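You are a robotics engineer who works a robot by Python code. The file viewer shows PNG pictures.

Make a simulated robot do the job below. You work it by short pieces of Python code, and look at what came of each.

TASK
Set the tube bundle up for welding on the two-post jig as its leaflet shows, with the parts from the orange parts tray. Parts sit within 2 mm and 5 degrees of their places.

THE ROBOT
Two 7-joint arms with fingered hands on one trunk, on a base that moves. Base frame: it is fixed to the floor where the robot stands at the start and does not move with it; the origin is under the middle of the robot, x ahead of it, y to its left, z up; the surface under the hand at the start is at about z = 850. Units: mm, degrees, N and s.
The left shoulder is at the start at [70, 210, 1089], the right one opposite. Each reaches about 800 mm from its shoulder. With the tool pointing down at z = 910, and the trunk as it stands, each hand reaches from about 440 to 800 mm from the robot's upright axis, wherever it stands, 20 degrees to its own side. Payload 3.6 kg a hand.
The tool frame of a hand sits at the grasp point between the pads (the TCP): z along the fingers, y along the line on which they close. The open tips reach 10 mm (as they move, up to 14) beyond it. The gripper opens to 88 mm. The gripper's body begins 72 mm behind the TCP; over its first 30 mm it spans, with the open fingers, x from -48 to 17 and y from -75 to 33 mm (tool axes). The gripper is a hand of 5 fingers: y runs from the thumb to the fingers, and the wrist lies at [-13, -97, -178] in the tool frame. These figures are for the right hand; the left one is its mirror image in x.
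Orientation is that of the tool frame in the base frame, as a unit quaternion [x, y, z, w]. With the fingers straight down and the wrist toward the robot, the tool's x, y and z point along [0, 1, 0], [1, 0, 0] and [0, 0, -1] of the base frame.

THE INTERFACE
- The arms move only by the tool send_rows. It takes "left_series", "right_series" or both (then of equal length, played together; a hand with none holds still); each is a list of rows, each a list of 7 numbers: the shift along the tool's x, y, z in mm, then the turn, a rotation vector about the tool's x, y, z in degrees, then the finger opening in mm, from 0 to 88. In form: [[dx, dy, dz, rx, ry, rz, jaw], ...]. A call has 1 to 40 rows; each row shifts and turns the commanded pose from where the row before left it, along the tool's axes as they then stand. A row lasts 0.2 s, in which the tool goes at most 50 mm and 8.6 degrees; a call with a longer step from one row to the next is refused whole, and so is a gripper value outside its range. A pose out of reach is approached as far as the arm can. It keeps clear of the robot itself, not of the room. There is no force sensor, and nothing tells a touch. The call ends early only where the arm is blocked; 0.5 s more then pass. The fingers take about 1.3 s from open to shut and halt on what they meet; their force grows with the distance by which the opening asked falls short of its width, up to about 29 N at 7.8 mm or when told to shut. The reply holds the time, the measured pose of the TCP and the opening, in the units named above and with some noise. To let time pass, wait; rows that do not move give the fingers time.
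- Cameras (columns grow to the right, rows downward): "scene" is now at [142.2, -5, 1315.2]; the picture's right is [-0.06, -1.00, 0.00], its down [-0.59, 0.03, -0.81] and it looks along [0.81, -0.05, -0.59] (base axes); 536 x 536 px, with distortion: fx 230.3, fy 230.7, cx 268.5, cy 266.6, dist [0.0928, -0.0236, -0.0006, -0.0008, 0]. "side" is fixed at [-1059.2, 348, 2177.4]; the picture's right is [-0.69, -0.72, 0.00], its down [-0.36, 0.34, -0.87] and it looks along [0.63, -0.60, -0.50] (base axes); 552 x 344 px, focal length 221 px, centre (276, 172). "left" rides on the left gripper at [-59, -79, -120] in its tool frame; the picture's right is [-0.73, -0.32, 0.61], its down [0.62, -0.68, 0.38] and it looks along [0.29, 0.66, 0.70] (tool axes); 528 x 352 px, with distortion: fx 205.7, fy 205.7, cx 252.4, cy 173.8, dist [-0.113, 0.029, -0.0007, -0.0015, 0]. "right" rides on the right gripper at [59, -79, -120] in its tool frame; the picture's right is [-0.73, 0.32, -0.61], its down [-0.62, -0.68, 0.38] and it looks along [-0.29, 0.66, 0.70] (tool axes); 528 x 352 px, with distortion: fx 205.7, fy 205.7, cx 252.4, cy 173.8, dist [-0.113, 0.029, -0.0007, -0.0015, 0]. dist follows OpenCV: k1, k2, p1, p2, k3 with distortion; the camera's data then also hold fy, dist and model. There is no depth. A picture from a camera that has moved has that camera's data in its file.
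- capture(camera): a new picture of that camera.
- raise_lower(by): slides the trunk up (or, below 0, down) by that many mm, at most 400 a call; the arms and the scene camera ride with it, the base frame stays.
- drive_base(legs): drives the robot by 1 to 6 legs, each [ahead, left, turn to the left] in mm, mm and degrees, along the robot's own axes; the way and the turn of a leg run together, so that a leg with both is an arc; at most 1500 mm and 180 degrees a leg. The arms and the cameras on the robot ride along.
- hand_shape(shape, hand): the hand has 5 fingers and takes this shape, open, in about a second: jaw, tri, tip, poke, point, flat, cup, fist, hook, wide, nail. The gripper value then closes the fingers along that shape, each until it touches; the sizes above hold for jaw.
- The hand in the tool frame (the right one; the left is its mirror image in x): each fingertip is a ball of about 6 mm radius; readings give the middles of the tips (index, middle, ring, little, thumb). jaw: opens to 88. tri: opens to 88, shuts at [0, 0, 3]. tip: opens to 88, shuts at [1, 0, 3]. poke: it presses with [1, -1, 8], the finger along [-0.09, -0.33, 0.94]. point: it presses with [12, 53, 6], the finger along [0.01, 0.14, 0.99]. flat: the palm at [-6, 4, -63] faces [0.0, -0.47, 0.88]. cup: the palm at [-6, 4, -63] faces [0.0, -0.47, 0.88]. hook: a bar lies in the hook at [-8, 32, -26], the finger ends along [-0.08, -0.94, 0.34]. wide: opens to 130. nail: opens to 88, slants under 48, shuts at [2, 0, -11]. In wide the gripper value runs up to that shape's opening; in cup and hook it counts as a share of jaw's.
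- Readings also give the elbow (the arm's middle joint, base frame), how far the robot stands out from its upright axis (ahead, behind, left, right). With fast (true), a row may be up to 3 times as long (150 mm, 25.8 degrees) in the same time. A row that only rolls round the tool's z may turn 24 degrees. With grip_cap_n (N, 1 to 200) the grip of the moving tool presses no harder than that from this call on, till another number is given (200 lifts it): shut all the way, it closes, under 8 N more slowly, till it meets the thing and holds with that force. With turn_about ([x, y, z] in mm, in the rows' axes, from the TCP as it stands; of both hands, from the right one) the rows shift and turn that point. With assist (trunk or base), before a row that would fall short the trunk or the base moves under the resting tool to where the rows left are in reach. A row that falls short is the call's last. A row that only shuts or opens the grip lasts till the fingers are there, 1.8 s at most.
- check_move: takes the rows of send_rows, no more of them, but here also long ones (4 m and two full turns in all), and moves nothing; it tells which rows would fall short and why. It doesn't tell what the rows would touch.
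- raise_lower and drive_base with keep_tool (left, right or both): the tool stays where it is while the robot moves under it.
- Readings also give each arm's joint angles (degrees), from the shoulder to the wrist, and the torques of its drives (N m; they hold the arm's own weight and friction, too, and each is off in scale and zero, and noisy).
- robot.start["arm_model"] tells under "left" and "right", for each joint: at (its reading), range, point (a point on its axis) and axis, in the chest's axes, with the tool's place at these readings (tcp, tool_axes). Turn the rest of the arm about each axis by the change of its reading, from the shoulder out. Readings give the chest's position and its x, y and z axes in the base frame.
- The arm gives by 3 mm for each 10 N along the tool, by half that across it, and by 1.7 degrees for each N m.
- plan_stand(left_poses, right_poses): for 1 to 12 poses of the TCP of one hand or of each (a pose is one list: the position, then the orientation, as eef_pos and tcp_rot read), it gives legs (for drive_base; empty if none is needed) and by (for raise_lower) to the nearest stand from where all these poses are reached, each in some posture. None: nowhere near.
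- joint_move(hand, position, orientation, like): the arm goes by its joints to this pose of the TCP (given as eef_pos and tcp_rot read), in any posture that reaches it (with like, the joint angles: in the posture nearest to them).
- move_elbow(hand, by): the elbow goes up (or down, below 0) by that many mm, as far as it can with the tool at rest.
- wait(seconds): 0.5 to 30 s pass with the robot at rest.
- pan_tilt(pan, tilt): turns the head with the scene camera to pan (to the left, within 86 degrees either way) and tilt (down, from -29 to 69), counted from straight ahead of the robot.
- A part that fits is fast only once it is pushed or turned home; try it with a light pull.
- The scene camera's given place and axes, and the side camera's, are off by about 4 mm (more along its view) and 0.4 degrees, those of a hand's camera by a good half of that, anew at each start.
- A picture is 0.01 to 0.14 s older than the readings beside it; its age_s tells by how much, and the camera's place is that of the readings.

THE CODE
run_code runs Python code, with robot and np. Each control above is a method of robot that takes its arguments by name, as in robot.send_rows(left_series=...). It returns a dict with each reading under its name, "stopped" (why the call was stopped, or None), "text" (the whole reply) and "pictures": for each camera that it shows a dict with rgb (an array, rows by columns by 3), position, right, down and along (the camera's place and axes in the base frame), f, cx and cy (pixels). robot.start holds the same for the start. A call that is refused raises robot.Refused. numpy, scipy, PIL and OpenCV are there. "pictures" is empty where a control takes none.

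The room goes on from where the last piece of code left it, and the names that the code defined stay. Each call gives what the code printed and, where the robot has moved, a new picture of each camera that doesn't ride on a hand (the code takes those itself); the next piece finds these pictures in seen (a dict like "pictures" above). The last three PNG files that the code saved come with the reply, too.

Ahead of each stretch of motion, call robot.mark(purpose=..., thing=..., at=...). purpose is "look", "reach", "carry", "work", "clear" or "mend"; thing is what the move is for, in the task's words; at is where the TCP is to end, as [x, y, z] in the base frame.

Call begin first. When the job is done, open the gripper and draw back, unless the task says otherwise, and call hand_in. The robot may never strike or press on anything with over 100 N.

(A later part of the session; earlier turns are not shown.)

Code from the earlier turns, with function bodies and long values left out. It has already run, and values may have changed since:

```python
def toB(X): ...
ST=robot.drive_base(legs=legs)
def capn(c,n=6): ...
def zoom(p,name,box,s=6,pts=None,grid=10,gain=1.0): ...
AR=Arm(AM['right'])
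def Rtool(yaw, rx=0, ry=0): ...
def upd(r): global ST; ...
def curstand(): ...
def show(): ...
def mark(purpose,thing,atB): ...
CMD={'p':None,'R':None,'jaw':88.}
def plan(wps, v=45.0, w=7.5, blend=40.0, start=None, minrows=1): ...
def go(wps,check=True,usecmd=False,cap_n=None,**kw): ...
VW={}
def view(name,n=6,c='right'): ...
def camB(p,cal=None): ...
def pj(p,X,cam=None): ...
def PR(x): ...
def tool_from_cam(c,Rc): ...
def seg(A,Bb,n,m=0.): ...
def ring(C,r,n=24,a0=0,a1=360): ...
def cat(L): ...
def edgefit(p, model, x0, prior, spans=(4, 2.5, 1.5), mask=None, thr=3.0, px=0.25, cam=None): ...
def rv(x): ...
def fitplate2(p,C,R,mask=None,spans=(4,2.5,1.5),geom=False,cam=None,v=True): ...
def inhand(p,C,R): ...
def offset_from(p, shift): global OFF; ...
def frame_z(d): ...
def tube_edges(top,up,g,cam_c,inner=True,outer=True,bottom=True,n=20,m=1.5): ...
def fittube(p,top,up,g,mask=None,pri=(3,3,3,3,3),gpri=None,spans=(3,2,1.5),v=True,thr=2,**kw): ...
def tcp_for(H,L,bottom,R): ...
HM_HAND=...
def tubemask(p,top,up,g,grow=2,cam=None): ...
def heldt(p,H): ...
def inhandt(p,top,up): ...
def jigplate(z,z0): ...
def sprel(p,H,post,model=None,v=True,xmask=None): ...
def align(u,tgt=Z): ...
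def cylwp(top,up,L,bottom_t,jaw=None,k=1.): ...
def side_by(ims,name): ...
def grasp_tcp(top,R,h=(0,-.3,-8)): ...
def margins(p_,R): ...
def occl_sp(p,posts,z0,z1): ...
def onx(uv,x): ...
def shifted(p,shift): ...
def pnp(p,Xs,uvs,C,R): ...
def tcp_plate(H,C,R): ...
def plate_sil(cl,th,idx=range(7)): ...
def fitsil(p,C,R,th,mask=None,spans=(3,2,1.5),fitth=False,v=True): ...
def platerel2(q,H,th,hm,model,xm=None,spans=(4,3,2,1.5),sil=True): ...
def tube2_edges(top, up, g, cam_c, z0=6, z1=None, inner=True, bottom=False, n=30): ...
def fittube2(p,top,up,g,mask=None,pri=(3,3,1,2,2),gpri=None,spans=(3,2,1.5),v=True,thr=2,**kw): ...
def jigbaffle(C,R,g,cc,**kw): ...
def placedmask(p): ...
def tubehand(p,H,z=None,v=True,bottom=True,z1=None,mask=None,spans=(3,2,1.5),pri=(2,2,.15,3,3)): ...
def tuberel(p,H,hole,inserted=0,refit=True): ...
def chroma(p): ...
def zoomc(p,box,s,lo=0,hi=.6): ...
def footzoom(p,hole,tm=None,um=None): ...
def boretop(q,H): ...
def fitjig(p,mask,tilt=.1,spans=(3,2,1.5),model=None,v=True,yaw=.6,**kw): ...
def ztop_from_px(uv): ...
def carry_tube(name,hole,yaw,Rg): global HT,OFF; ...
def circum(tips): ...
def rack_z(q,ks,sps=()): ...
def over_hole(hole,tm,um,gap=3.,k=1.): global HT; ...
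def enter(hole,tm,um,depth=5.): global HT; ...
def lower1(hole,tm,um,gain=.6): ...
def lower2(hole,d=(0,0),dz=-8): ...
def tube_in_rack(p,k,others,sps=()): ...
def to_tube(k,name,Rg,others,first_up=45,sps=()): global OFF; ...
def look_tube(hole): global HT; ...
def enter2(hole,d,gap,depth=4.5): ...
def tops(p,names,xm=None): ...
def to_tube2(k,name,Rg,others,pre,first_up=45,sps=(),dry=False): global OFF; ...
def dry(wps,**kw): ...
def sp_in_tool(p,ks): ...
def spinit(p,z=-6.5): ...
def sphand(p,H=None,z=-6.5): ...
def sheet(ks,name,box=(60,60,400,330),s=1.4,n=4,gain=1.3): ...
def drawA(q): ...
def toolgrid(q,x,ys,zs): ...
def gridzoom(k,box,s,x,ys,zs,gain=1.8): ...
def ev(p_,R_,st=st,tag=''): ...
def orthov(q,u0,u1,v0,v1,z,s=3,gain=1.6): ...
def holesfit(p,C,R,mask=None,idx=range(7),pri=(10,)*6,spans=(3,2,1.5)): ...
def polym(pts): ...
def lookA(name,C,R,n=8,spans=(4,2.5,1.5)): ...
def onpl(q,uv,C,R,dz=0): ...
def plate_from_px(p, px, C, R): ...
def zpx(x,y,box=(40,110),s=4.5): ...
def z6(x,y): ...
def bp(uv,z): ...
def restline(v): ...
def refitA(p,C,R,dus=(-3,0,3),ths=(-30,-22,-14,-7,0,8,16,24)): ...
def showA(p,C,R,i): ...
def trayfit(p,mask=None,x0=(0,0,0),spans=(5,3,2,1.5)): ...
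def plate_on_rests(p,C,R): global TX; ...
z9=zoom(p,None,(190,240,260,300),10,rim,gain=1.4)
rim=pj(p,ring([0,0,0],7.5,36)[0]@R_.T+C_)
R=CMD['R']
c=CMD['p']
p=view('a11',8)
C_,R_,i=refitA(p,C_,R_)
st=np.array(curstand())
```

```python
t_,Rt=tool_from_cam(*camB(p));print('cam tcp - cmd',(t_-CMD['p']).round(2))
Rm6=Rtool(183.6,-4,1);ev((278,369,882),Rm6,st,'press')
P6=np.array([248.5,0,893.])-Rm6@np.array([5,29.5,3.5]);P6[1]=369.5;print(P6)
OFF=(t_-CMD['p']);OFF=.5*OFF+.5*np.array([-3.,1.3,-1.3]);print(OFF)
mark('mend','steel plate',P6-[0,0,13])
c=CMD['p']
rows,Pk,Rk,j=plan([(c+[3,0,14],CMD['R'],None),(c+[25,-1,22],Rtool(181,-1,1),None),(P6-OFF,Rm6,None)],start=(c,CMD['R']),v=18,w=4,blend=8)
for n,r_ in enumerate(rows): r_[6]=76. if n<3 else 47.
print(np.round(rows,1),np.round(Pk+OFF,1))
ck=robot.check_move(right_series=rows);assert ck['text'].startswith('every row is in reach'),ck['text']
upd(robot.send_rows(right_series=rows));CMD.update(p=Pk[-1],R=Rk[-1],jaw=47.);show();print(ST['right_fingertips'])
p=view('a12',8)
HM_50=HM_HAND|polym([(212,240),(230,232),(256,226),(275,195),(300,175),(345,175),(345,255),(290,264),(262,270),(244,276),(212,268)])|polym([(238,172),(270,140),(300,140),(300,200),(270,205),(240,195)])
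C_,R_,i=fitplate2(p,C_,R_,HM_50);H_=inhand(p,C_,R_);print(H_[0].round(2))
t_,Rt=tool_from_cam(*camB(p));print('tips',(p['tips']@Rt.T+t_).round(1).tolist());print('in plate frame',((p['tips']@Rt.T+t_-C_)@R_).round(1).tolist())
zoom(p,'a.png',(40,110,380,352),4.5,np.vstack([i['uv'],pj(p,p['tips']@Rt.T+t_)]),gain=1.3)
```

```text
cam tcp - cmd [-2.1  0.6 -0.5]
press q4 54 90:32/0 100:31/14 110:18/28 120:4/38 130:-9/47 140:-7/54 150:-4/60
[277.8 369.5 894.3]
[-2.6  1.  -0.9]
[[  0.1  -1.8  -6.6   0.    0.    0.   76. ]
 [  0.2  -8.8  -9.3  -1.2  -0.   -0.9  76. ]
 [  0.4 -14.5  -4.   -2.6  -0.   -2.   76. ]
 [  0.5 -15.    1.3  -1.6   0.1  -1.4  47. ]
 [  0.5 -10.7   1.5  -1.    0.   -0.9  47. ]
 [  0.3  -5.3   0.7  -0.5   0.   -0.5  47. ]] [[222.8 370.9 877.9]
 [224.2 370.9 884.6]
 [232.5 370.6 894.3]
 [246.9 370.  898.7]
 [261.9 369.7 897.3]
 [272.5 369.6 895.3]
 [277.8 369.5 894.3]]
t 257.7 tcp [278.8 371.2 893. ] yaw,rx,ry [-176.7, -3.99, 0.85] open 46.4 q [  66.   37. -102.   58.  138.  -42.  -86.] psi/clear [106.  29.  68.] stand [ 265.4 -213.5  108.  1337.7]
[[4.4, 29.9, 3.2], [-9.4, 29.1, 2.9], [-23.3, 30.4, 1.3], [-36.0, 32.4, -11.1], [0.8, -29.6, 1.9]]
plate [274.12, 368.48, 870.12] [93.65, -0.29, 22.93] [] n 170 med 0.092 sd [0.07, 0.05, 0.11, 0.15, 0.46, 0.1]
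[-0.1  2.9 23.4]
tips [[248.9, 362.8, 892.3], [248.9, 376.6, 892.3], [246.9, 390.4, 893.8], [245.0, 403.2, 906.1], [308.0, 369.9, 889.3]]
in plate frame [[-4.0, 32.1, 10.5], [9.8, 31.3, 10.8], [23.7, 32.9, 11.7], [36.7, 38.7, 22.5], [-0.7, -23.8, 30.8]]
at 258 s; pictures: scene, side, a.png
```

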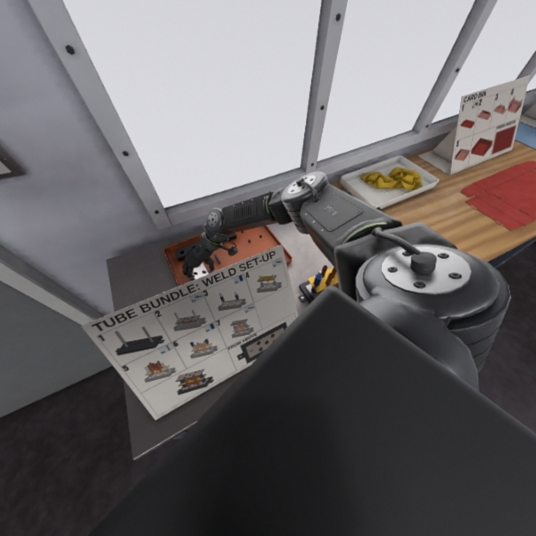

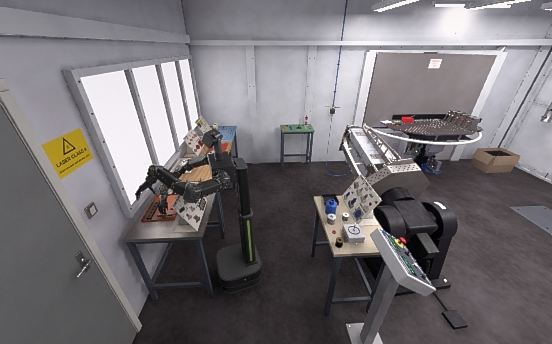

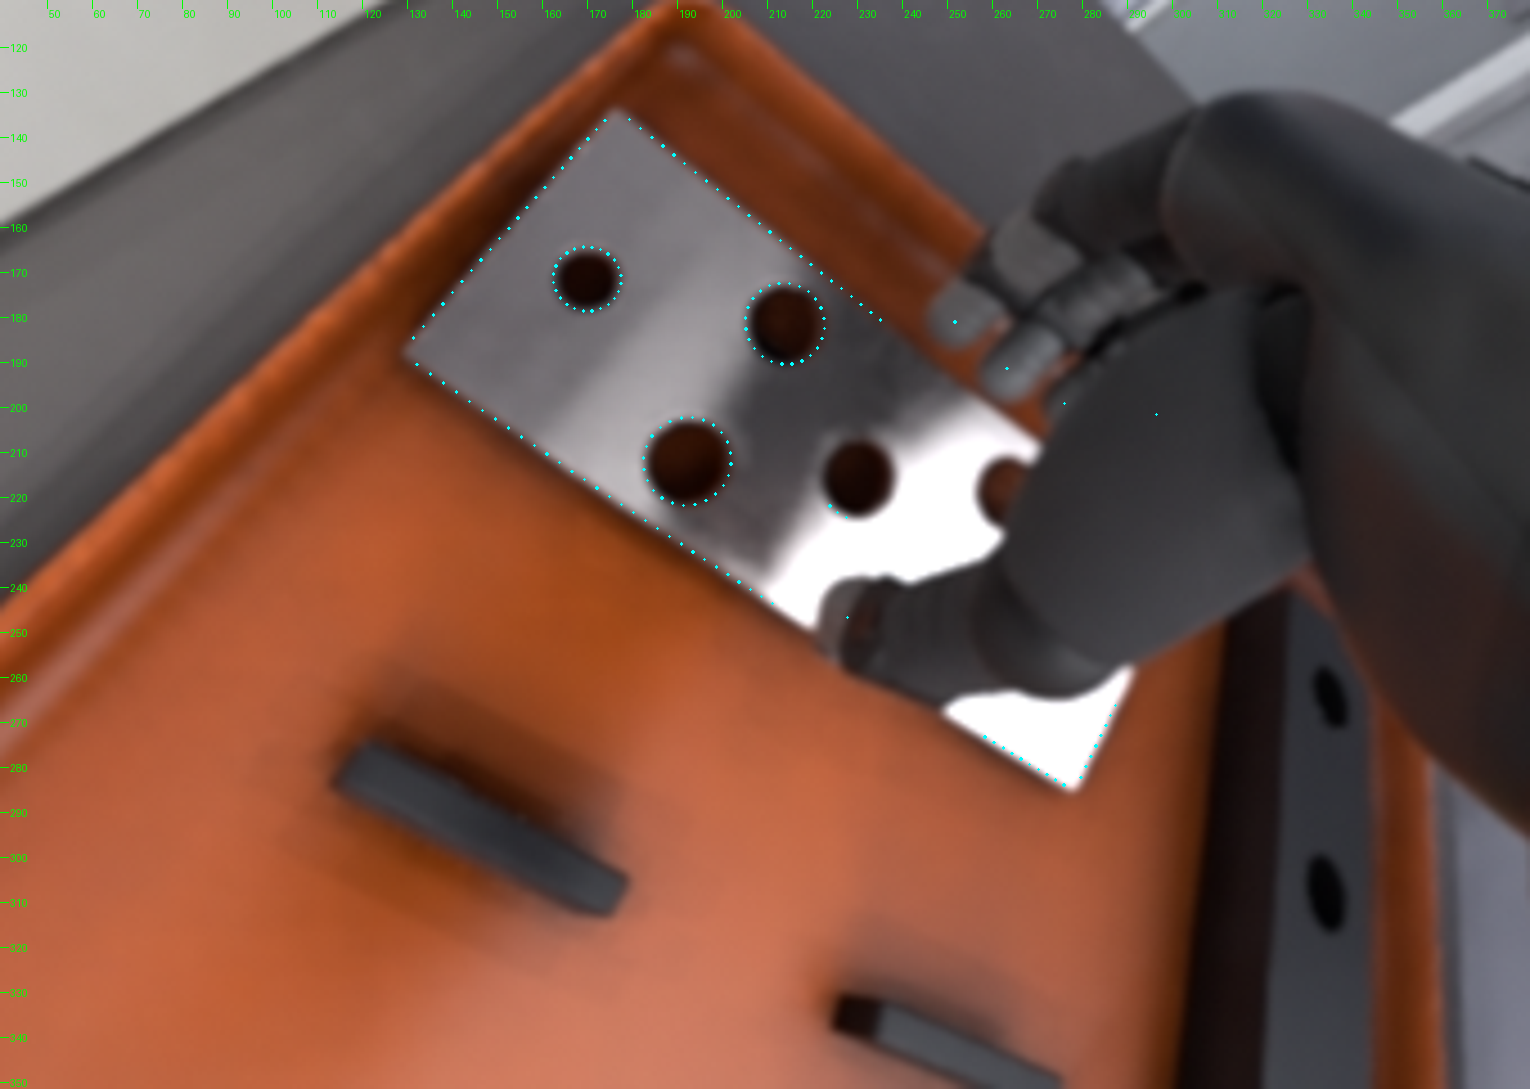

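```python
upd(robot.move_elbow(hand='right',by=14));show()
p=view('a13',8)
HM_50=polym([(218,240),(226,234),(240,236),(258,229),(264,205),(262,200),(243,190),(243,172),(270,140),(300,132),(320,126),(400,140),(400,300),(355,280),(330,238),(292,260),(275,268),(250,270),(226,261),(218,254)])
C_,R_,i=fitplate2(p,C_,R_,HM_50,spans=(2,1.5));fitsil(p,C_,R_,6,HM_50,spans=(2,1.5));holesfit(p,C_,R_,HM_50)
side_by([orthov(p,300,380,310,470,867.8,6,1.8),orthov(VW['y1'],300,380,310,470,867.6,6,1.8),orthov(VW['g3'],300,380,310,470,867.6,6,2.2),orthov(VW['g2'],230,310,310,470,867.6,6,2.2)],'a.png')
```

```text
t 258.4 tcp [278.5 371.5 893.1] yaw,rx,ry [-176.7, -3.99, 0.85] open 46.9 q [  70.   36. -112.   58.  148.  -39.  -91.] psi/clear [112.  38.  77.] stand [ 264.4 -213.6  108.  1339.5]
plate [274.23, 368.73, 870.57] [93.75, -0.08, 22.55] [] n 211 med 0.123 sd [0.06, 0.05, 0.1, 0.13, 0.41, 0.09]
sil [274.13, 368.76, 870.59] [93.7, -0.18, 23.33] th 6.0 n 201 med 0.172 sd [0.08, 0.05, 0.12, 0.12, 0.42, 0.08, 0.0]
holes [273.85, 369.07, 869.8] [93.44, -0.67, 23.78] n 104 med 0.122 sd [0.17, 0.06, 0.25, 0.39, 0.94, 0.26]
at 258 s; pictures: scene, side, a.png
```

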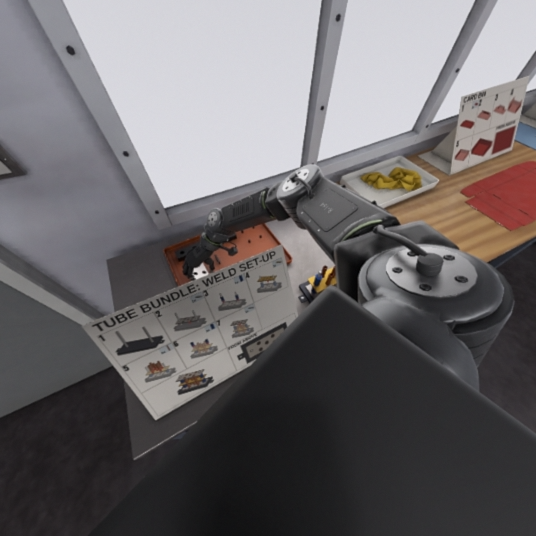

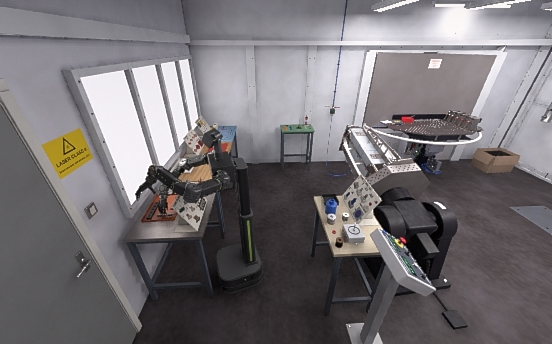

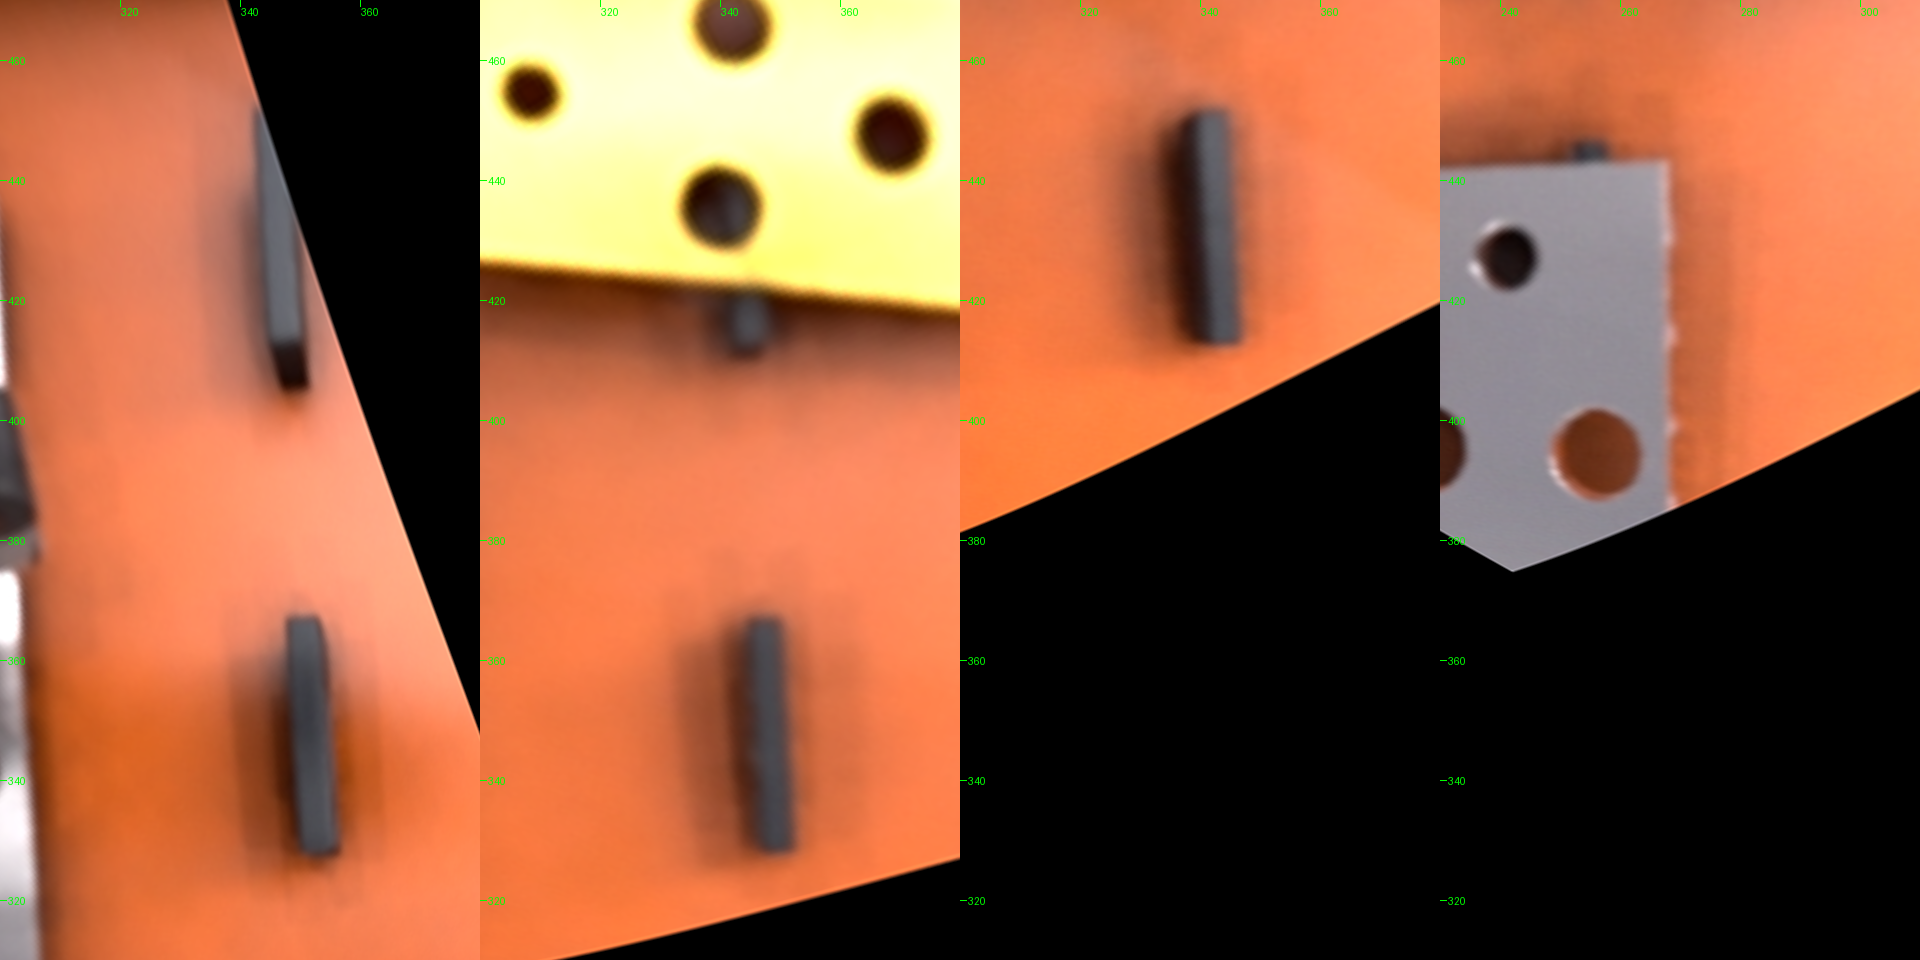

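```python
def restc(p):
    # centre line of the two free rests -> u of the hidden ones at v=368.7
    def m(x):
        R=rv([0,0,3.7+x[2]]);L=[seg([s_,v0,0],[s_,v1,0],14) for s_ in (-2.6,2.6) for v0,v1 in ((-37,-3),(48,66))]+[seg([-1.5,0.3,0],[1.5,0.3,0],3)]
        X,T=cat(L);return X@R.T+np.array([350.4+x[0],367+x[1],867.8]),T@R.T
    x,i=edgefit(p,m,np.zeros(3),[2,2,.5],(3,2,1.5),HM_50);u=350.4+x[0]-(1.7-x[1])*.065-87.7
    print('rest fit',x.round(2).tolist(),'n',i['n'],'med',i['med'],'left rests at',round(u,2));return u,i
def lookB(name,ths=(-12,-6,0,6,12,20)):
    p=view(name,8);best=None;t_,Rt=tool_from_cam(*camB(p))
    for th in ths:
      for du in (-4,0,4):
        C2,R2,i=fitplate2(p,np.array([t_[0]-7+du,368.7,873.5]),PR([0,0,0,93.7,0,th])[1],HM_50,spans=(4,3,2,1.5),v=False);s=(np.abs(i['r'])<.4).sum()
        if best is None or s>best[0]: best=(s,C2,R2)
    C,R,i=fitplate2(p,best[1],best[2],HM_50,spans=(2,1.5));u,ir=restc(p)
    b=C-R[:,2]*6;print('bottom centre - rest centre',round(b[0]+(b[1]-368.7)*.065-u,2),'tips in plate frame',((p['tips'][[0,1,2,4]]@Rt.T+t_-C)@R).round(1).tolist(),'in tool',inhand(p,C,R)[0].round(2).tolist())
    zoom(p,'a.png',(40,110,380,352),4.5,np.vstack([i['uv'],ir['uv']]),gain=1.3);return p,C,R
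restc(p)
R=CMD['R'];c=CMD['p']
go([(c+[1.8,0,-4],R,None),(c+[1.8,0,-11],R,None),(c+[.8,0,-14.3],R,None)],usecmd=True,v=3.5,blend=1.5)
p,C_,R_=lookB('a14')
```

```text
rest fit [-0.03, 0.25, 0.1] n 47 med 0.298 left rests at 262.58
rows 6 err [-3.03, 2.1, 0.78] [0.15, 0.0, -0.28]
t 260.2 tcp [278.1 370.6 881.7] yaw,rx,ry [-176.7, -3.99, 0.85] open 46.8 q [  65.   35. -104.   55.  143.  -41.  -90.] psi/clear [108.  25.  62.] stand [ 265.7 -213.6  108.  1340.3]
plate [279.8, 369.13, 868.86] [94.08, -0.05, 18.37] [] n 141 med 0.169 sd [0.13, 0.05, 0.13, 0.17, 0.53, 0.19]
rest fit [0.21, 0.14, -0.04] n 47 med 0.46 left rests at 262.81
bottom centre - rest centre 15.12 tips in plate frame [[-4.0, 32.4, 0.2], [9.5, 32.4, -0.4], [23.7, 32.9, 1.6], [0.2, -25.5, 16.7]] in tool [-0.13, -1.4, 11.29]
at 260 s; pictures: scene, side, a.png
```

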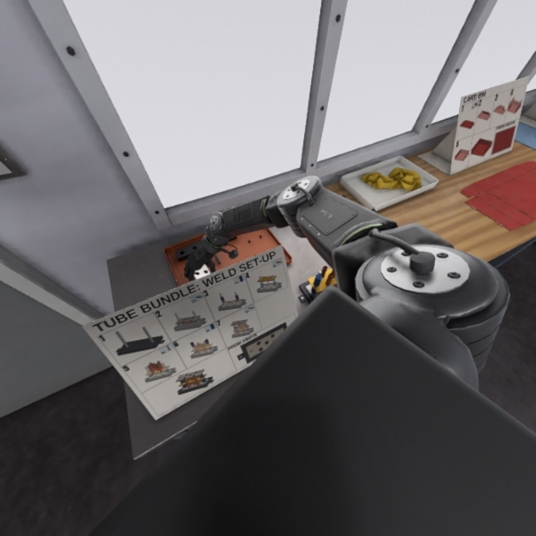

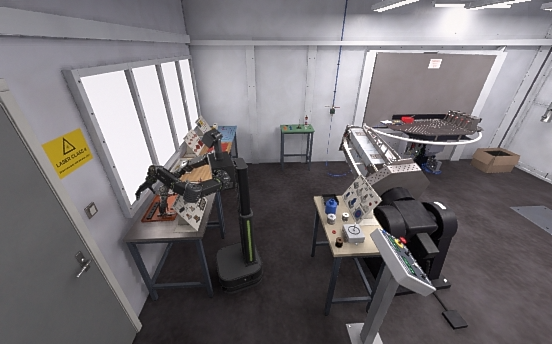

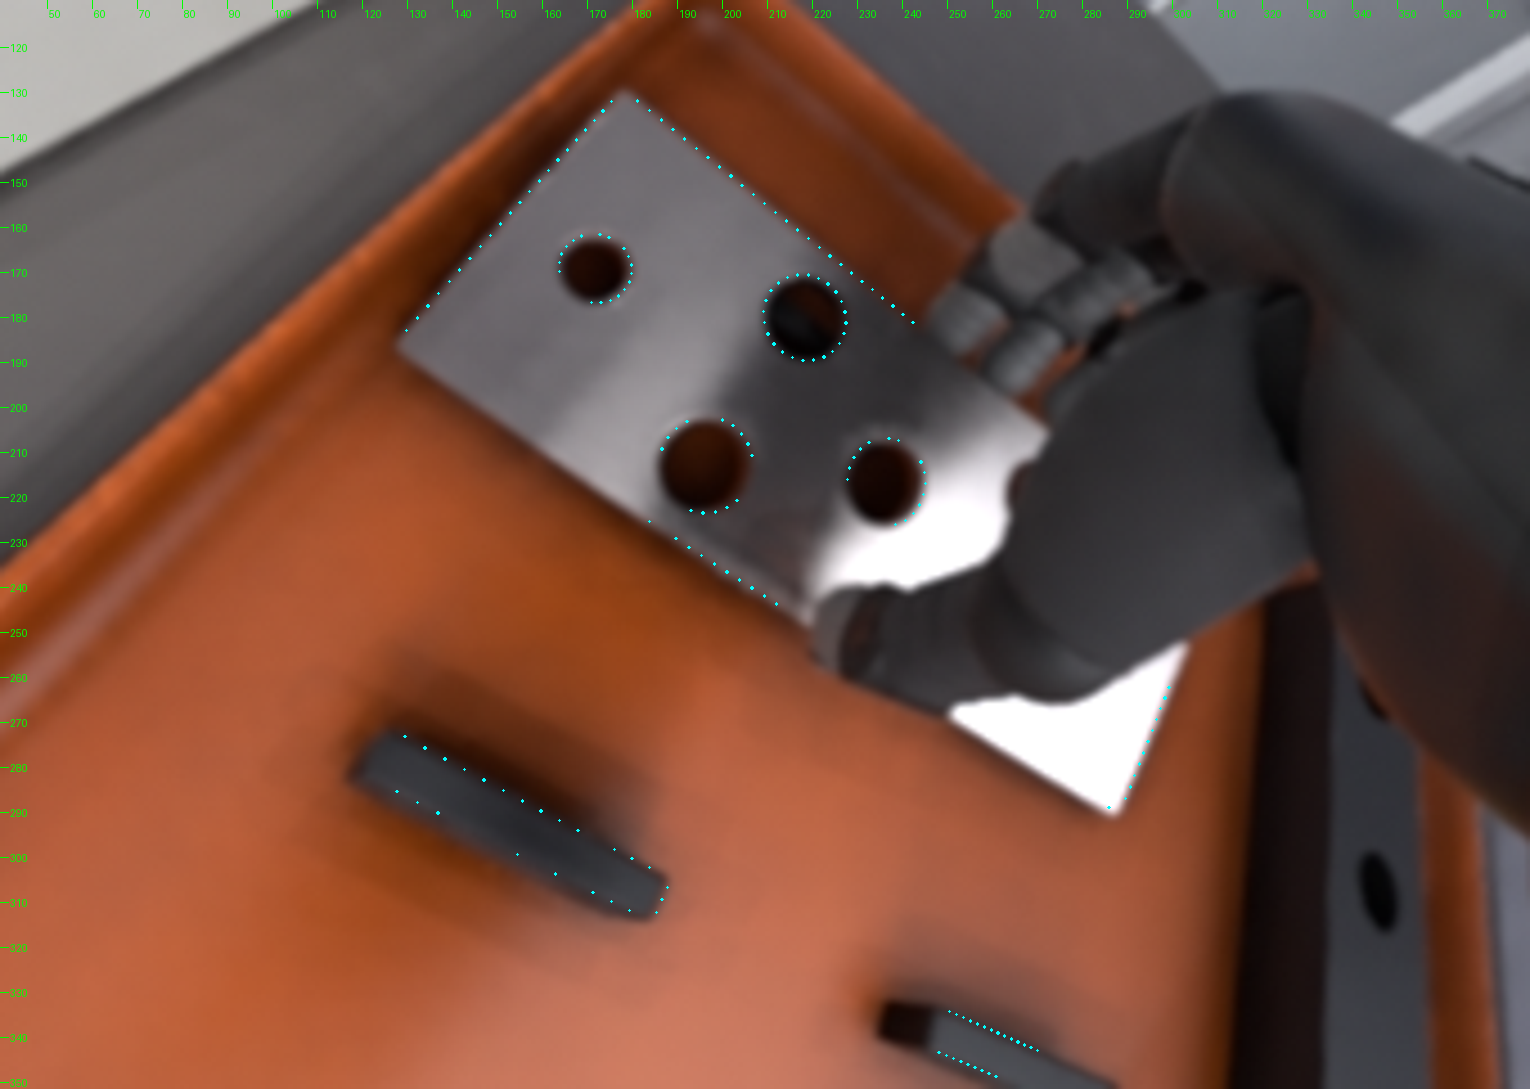

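```python
t_,Rt=tool_from_cam(*camB(p));OFF=t_-CMD['p'];print(OFF.round(2),p['tips'].tolist())
FI=np.array([-2.3,29.6,3.1])
def byfinger(u,z,rx,v=370.2):
    R=Rtool(183.8,rx,1);return (np.array([u,v,z])-R@FI-OFF,R,None)
print((t_+Rt@FI).round(1))
b0=t_+Rt@FI
go([byfinger(b0[0]-.5,886.8,-5,b0[1]),byfinger(259.8,885.5,-6.5,b0[1])],usecmd=True,v=6,w=1.5,blend=2.5)
def lookB(name,ths=(-12,-6,0,6,12,20)):
    p=view(name,8);best=None;t_,Rt=tool_from_cam(*camB(p))
    for th in ths:
      for du in (-6,-2,2,6):
        C2,R2,i=fitplate2(p,np.array([t_[0]-7+du,368.9,873.5-max(th,0)*.2]),PR([0,0,0,93.8,0,th])[1],HM_50,spans=(4,3,2,1.5),v=False);s=(np.abs(i['r'])<.4).sum()
        if best is None or s>best[0]: best=(s,C2,R2)
    C,R,i=fitplate2(p,best[1],best[2],HM_50,spans=(2,1.5));u,ir=restc(p)
    b=C-R[:,2]*6;print('bottom centre - rest centre',round(b[0]+(b[1]-368.7)*.065-u,2),'tips in plate frame',((p['tips'][[0,1,2,4]]@Rt.T+t_-C)@R).round(1).tolist(),'in tool',inhand(p,C,R)[0].round(2).tolist(),'finger',(t_+Rt@FI).round(1).tolist(),'OFF',(t_-CMD['p']).round(1).tolist())
    zoom(p,'a.png',(40,110,380,352),4.5,np.vstack([i['uv'],ir['uv']]),gain=1.3);return p,C,R
p,C_,R_=lookB('a15',(18,))
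```

```text
[-1.9  0.6 -0.7] [[4.4, 29.9, 3.2], [-9.2, 30.2, 3.6], [-23.3, 30.4, 1.3], [-36.0, 32.4, -11.1], [-0.5, -30.2, 1.4]]
[249.4 369.6 879.2]
rows 5 err [-2.68, 1.08, -2.67] [0.07, -0.14, -0.01]
t 262.2 tcp [288.9 369.8 883.3] yaw,rx,ry [-176.26, -6.36, 0.94] open 46.8 q [ 62.  38. -98.  55. 141. -44. -92.] psi/clear [103.  17.  57.] stand [ 265.4 -212.7  108.  1339.6]
plate [279.82, 368.1, 868.72] [93.82, 0.12, 19.35] [] n 191 med 0.115 sd [0.09, 0.04, 0.11, 0.13, 0.29, 0.1]
rest fit [0.05, -0.93, -0.07] n 56 med 0.464 left rests at 262.58
bottom centre - rest centre 15.2 tips in plate frame [[-6.4, 22.8, 7.4], [8.3, 23.9, 7.2], [22.4, 24.5, 9.2], [-0.3, -34.5, 22.9]] in tool [-1.03, 8.56, 16.04] finger [260.3, 368.2, 883.9] OFF [-1.4, -0.7, -2.2]
at 262 s; pictures: scene, side, a.png
```

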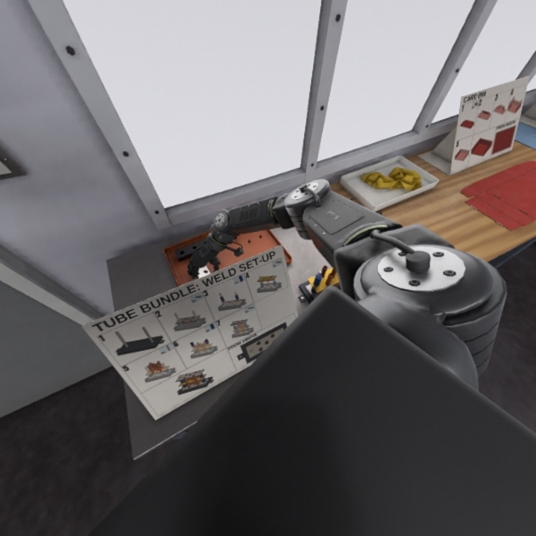

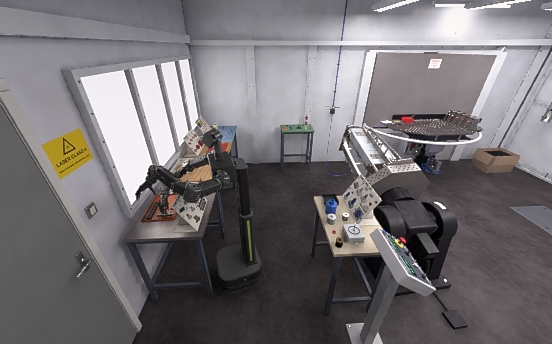

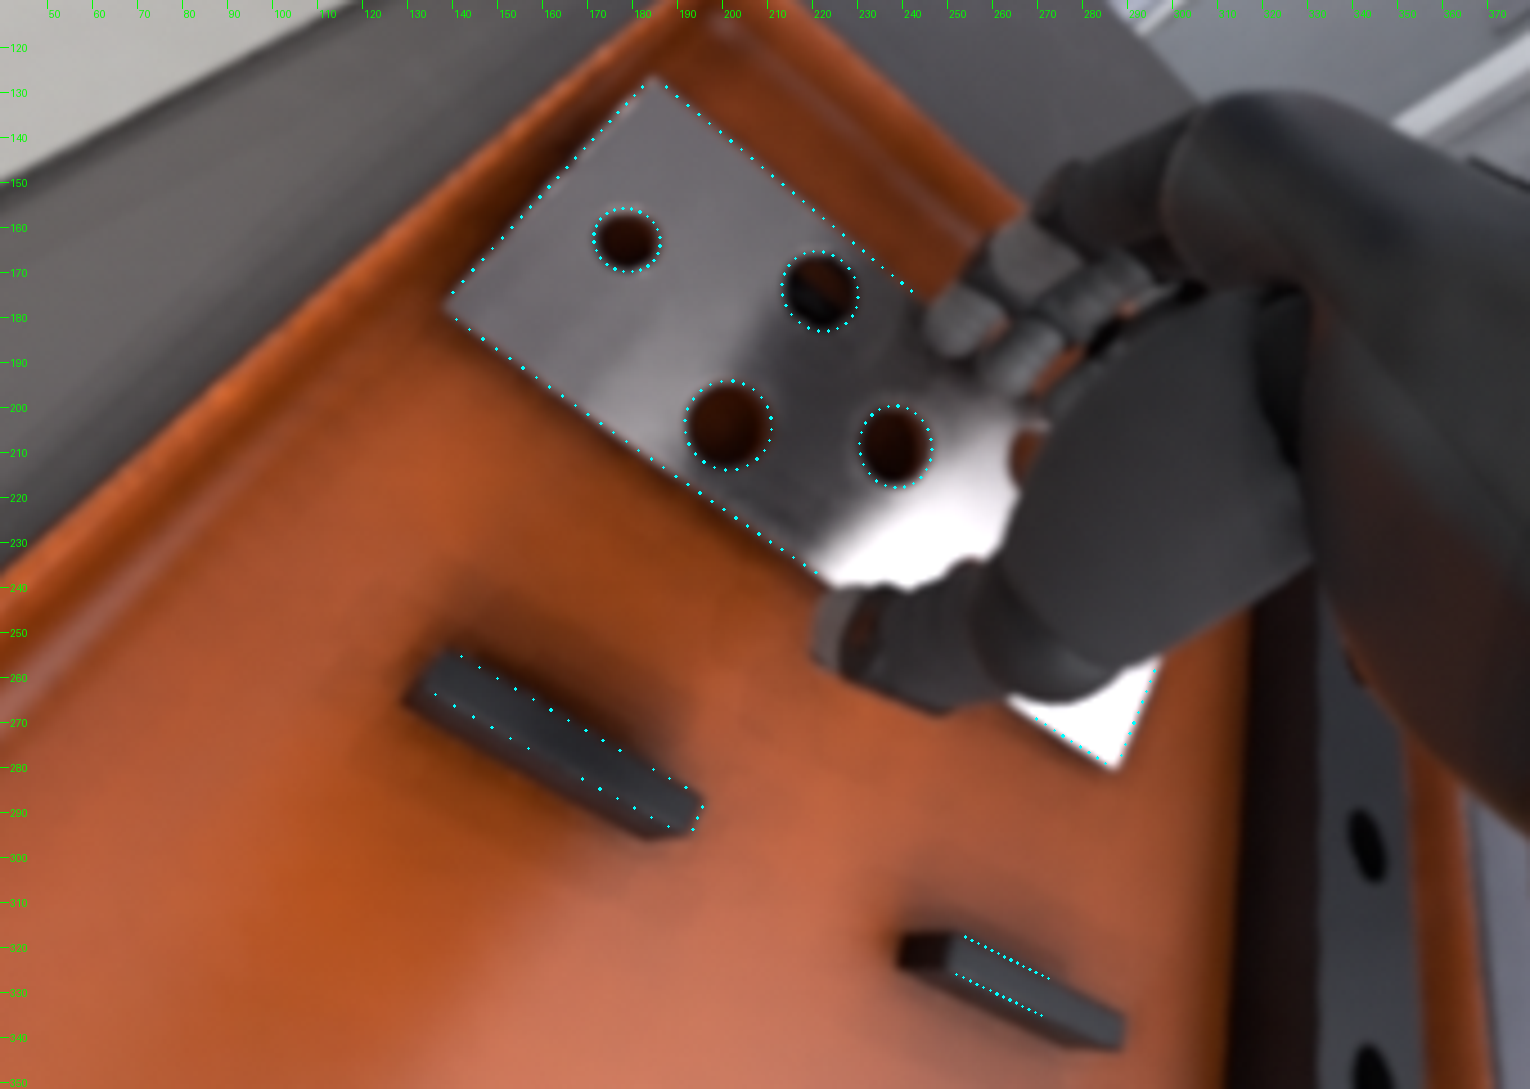

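```python
l_=capn('left',4);s_=capn('side',4);h_=capn('scene',4)
side_by([zoom(l_,None,(0,0,528,352),1.6),zoom(s_,None,(140,160,230,230),8,gain=1.5)],'a.png');zoom(h_,'b.png',(150,150,400,330),5,gain=1.6)
print(toB(ST['right_elbow']),ST['right_joint torques'])
```

```text
[ 531.8  182.8 1212.3] [17.63, 2.75, 3.58, 0.16, 0.39, -0.04, 0.08]
at 262 s; pictures: a.png, b.png
```

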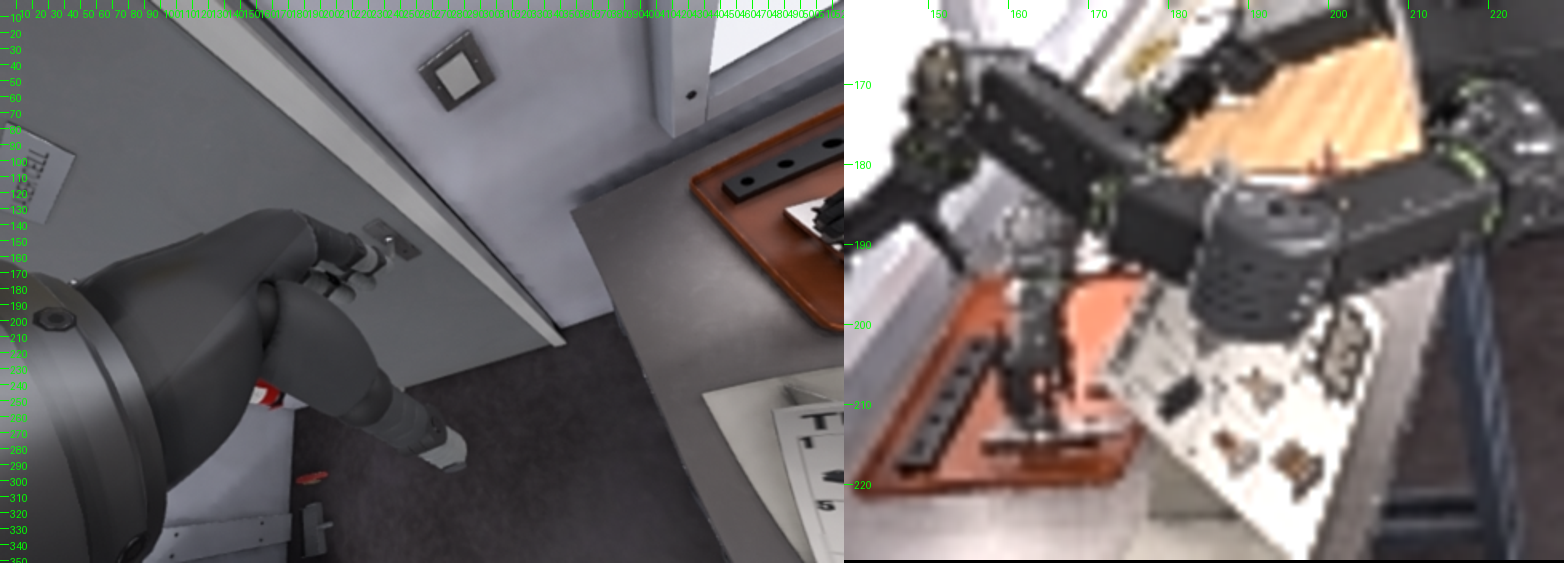

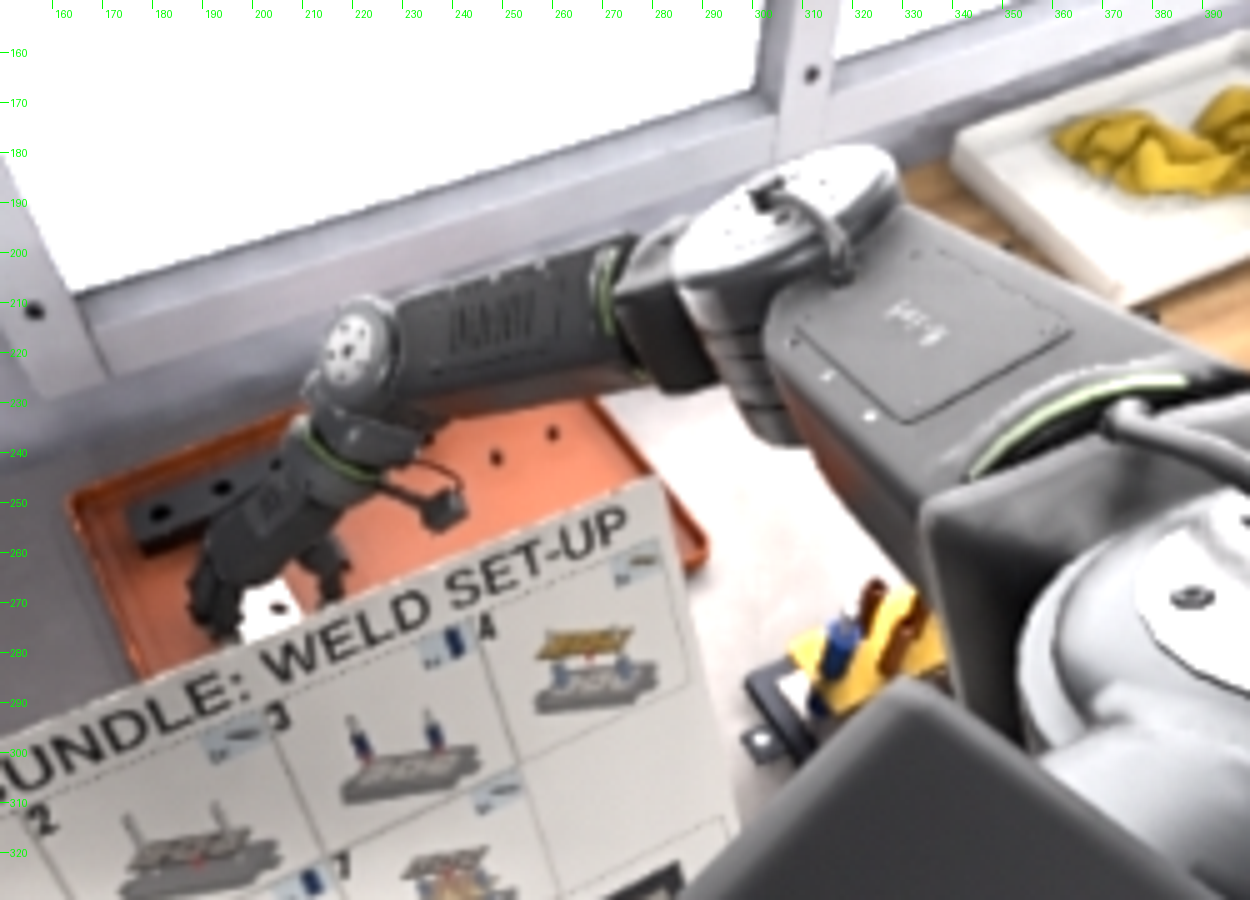

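```python
R=CMD['R'];c=CMD['p']
go([(c+[.3,0,-1.8],R,None),(c+[-3.4,0,-5.0],R,None)],usecmd=True,v=2,blend=.5)
p,C_,R_=lookB('a16',(-4,2,9,18))
```

```text
rows 5 err [-2.79, 1.61, -0.27] [0.21, 0.18, 0.08]
t 263.7 tcp [285.4 370.3 880.7] yaw,rx,ry [-176.15, -6.66, 0.78] open 46.6 q [ 61.  37. -98.  53. 141. -44. -93.] psi/clear [104.  15.  55.] stand [ 264.5 -214.1  108.  1339.8]
plate [279.24, 369.65, 873.02] [93.59, 0.14, 4.21] [] n 194 med 0.158 sd [0.1, 0.04, 0.1, 0.1, 0.16, 0.08]
rest fit [-0.35, 0.45, -0.33] n 54 med 0.395 left rests at 262.27
bottom centre - rest centre 16.59 tips in plate frame [[-5.6, 23.8, 6.6], [8.5, 23.3, 6.7], [22.8, 25.1, 8.2], [0.1, -35.5, 5.8]] in tool [-0.51, 5.05, 8.68] finger [255.4, 370.0, 881.4] OFF [-2.9, 0.9, 0.1]
at 264 s; pictures: scene, side, a.png
```

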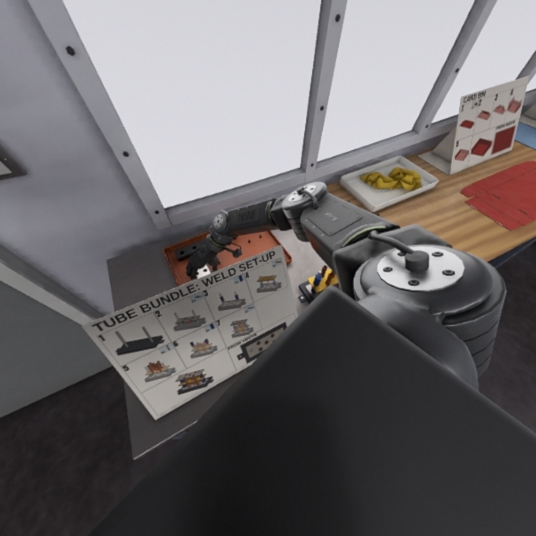

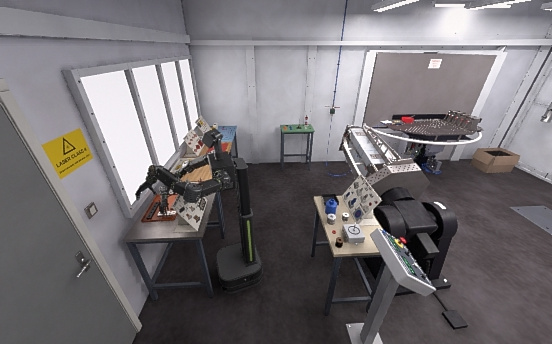

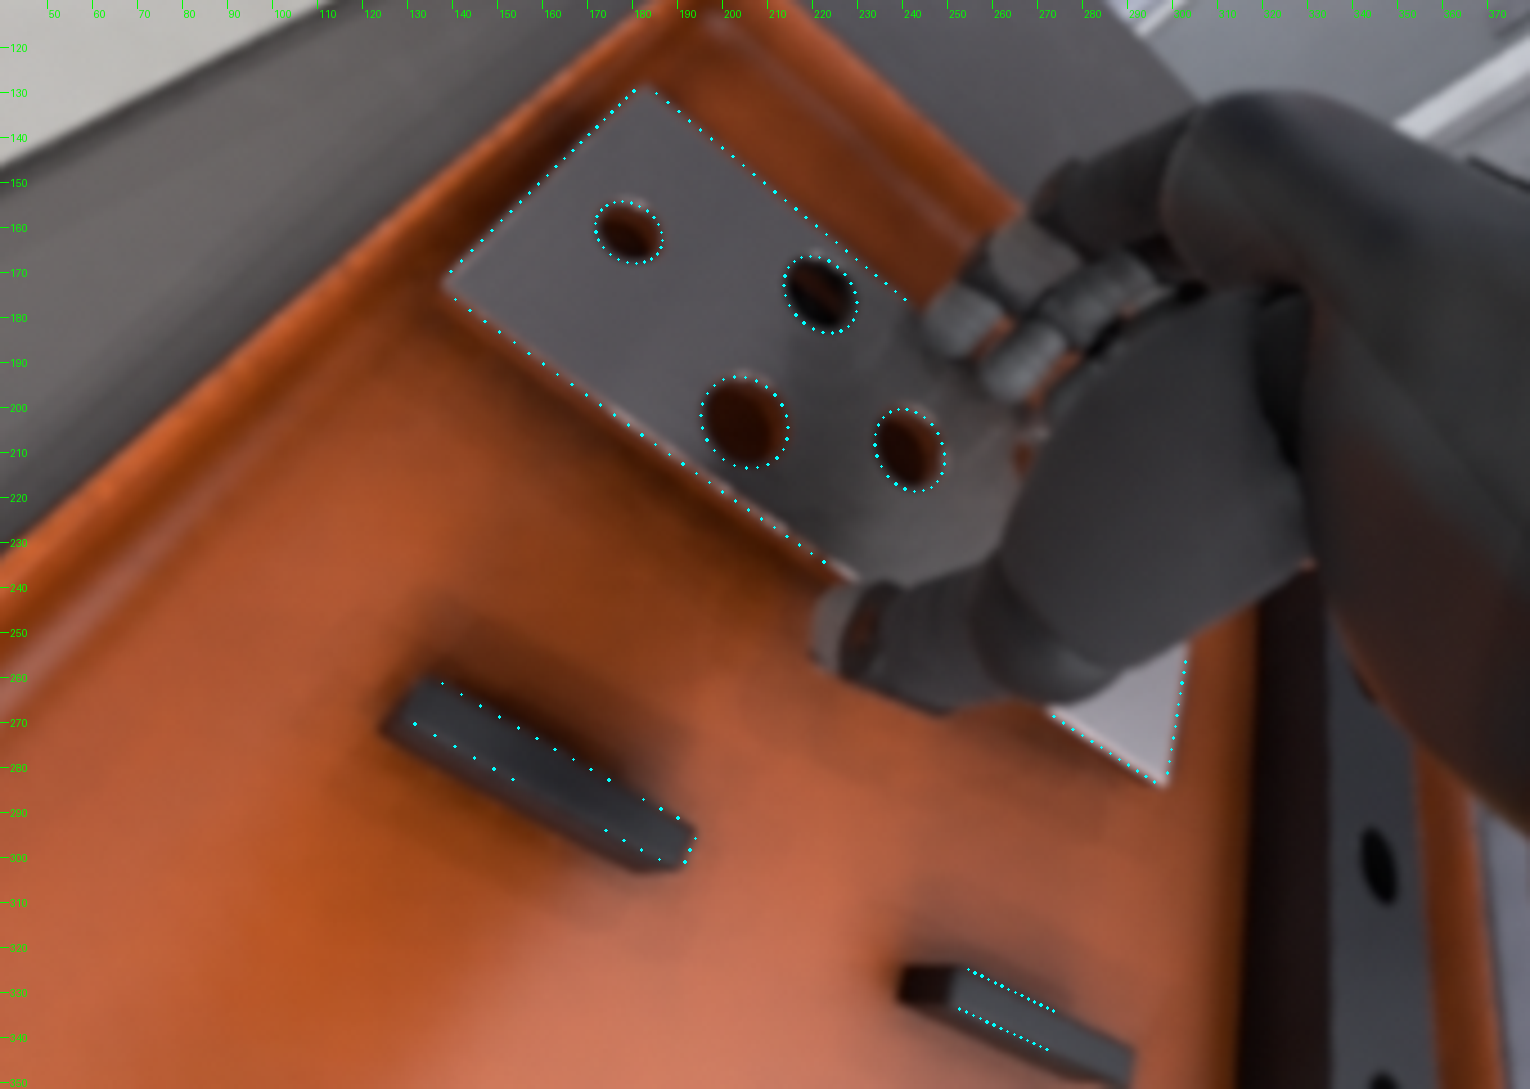

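```python
R=CMD['R'];c=CMD['p'];R2=R@rv([-3,0,0]);f0=c+R@FI
go([(f0+[.2,0,-1.5]-R2@FI,R2,None)],usecmd=True,v=2,w=1.2)
p,C_,R_=lookB('a17',(-4,2))
```

```text
rows 5 err [-1.02, 2.64, 0.69] [0.2, 0.26, 0.1]
t 265.5 tcp [287.3 371.3 878.6] yaw,rx,ry [-176.17, -9.75, 0.79] open 47.1 q [ 58.  36. -91.  50. 141. -48. -97.] psi/clear [98.  3. 44.] stand [ 264.5 -214.9  108.  1338.5]
plate [279.62, 369.61, 874.46] [93.69, 0.11, 0.19] [] n 196 med 0.171 sd [0.11, 0.04, 0.11, 0.11, 0.14, 0.09]
rest fit [0.39, 0.65, -0.16] n 58 med 0.473 left rests at 263.02
bottom centre - rest centre 16.64 tips in plate frame [[-4.9, 22.0, 6.4], [9.5, 23.3, 7.0], [23.5, 23.1, 8.3], [0.9, -36.7, -1.9]] in tool [0.26, 6.31, 5.78] finger [257.0, 370.7, 881.1] OFF [-1.5, 1.7, 1.2]
at 265 s; pictures: scene, side, a.png
```

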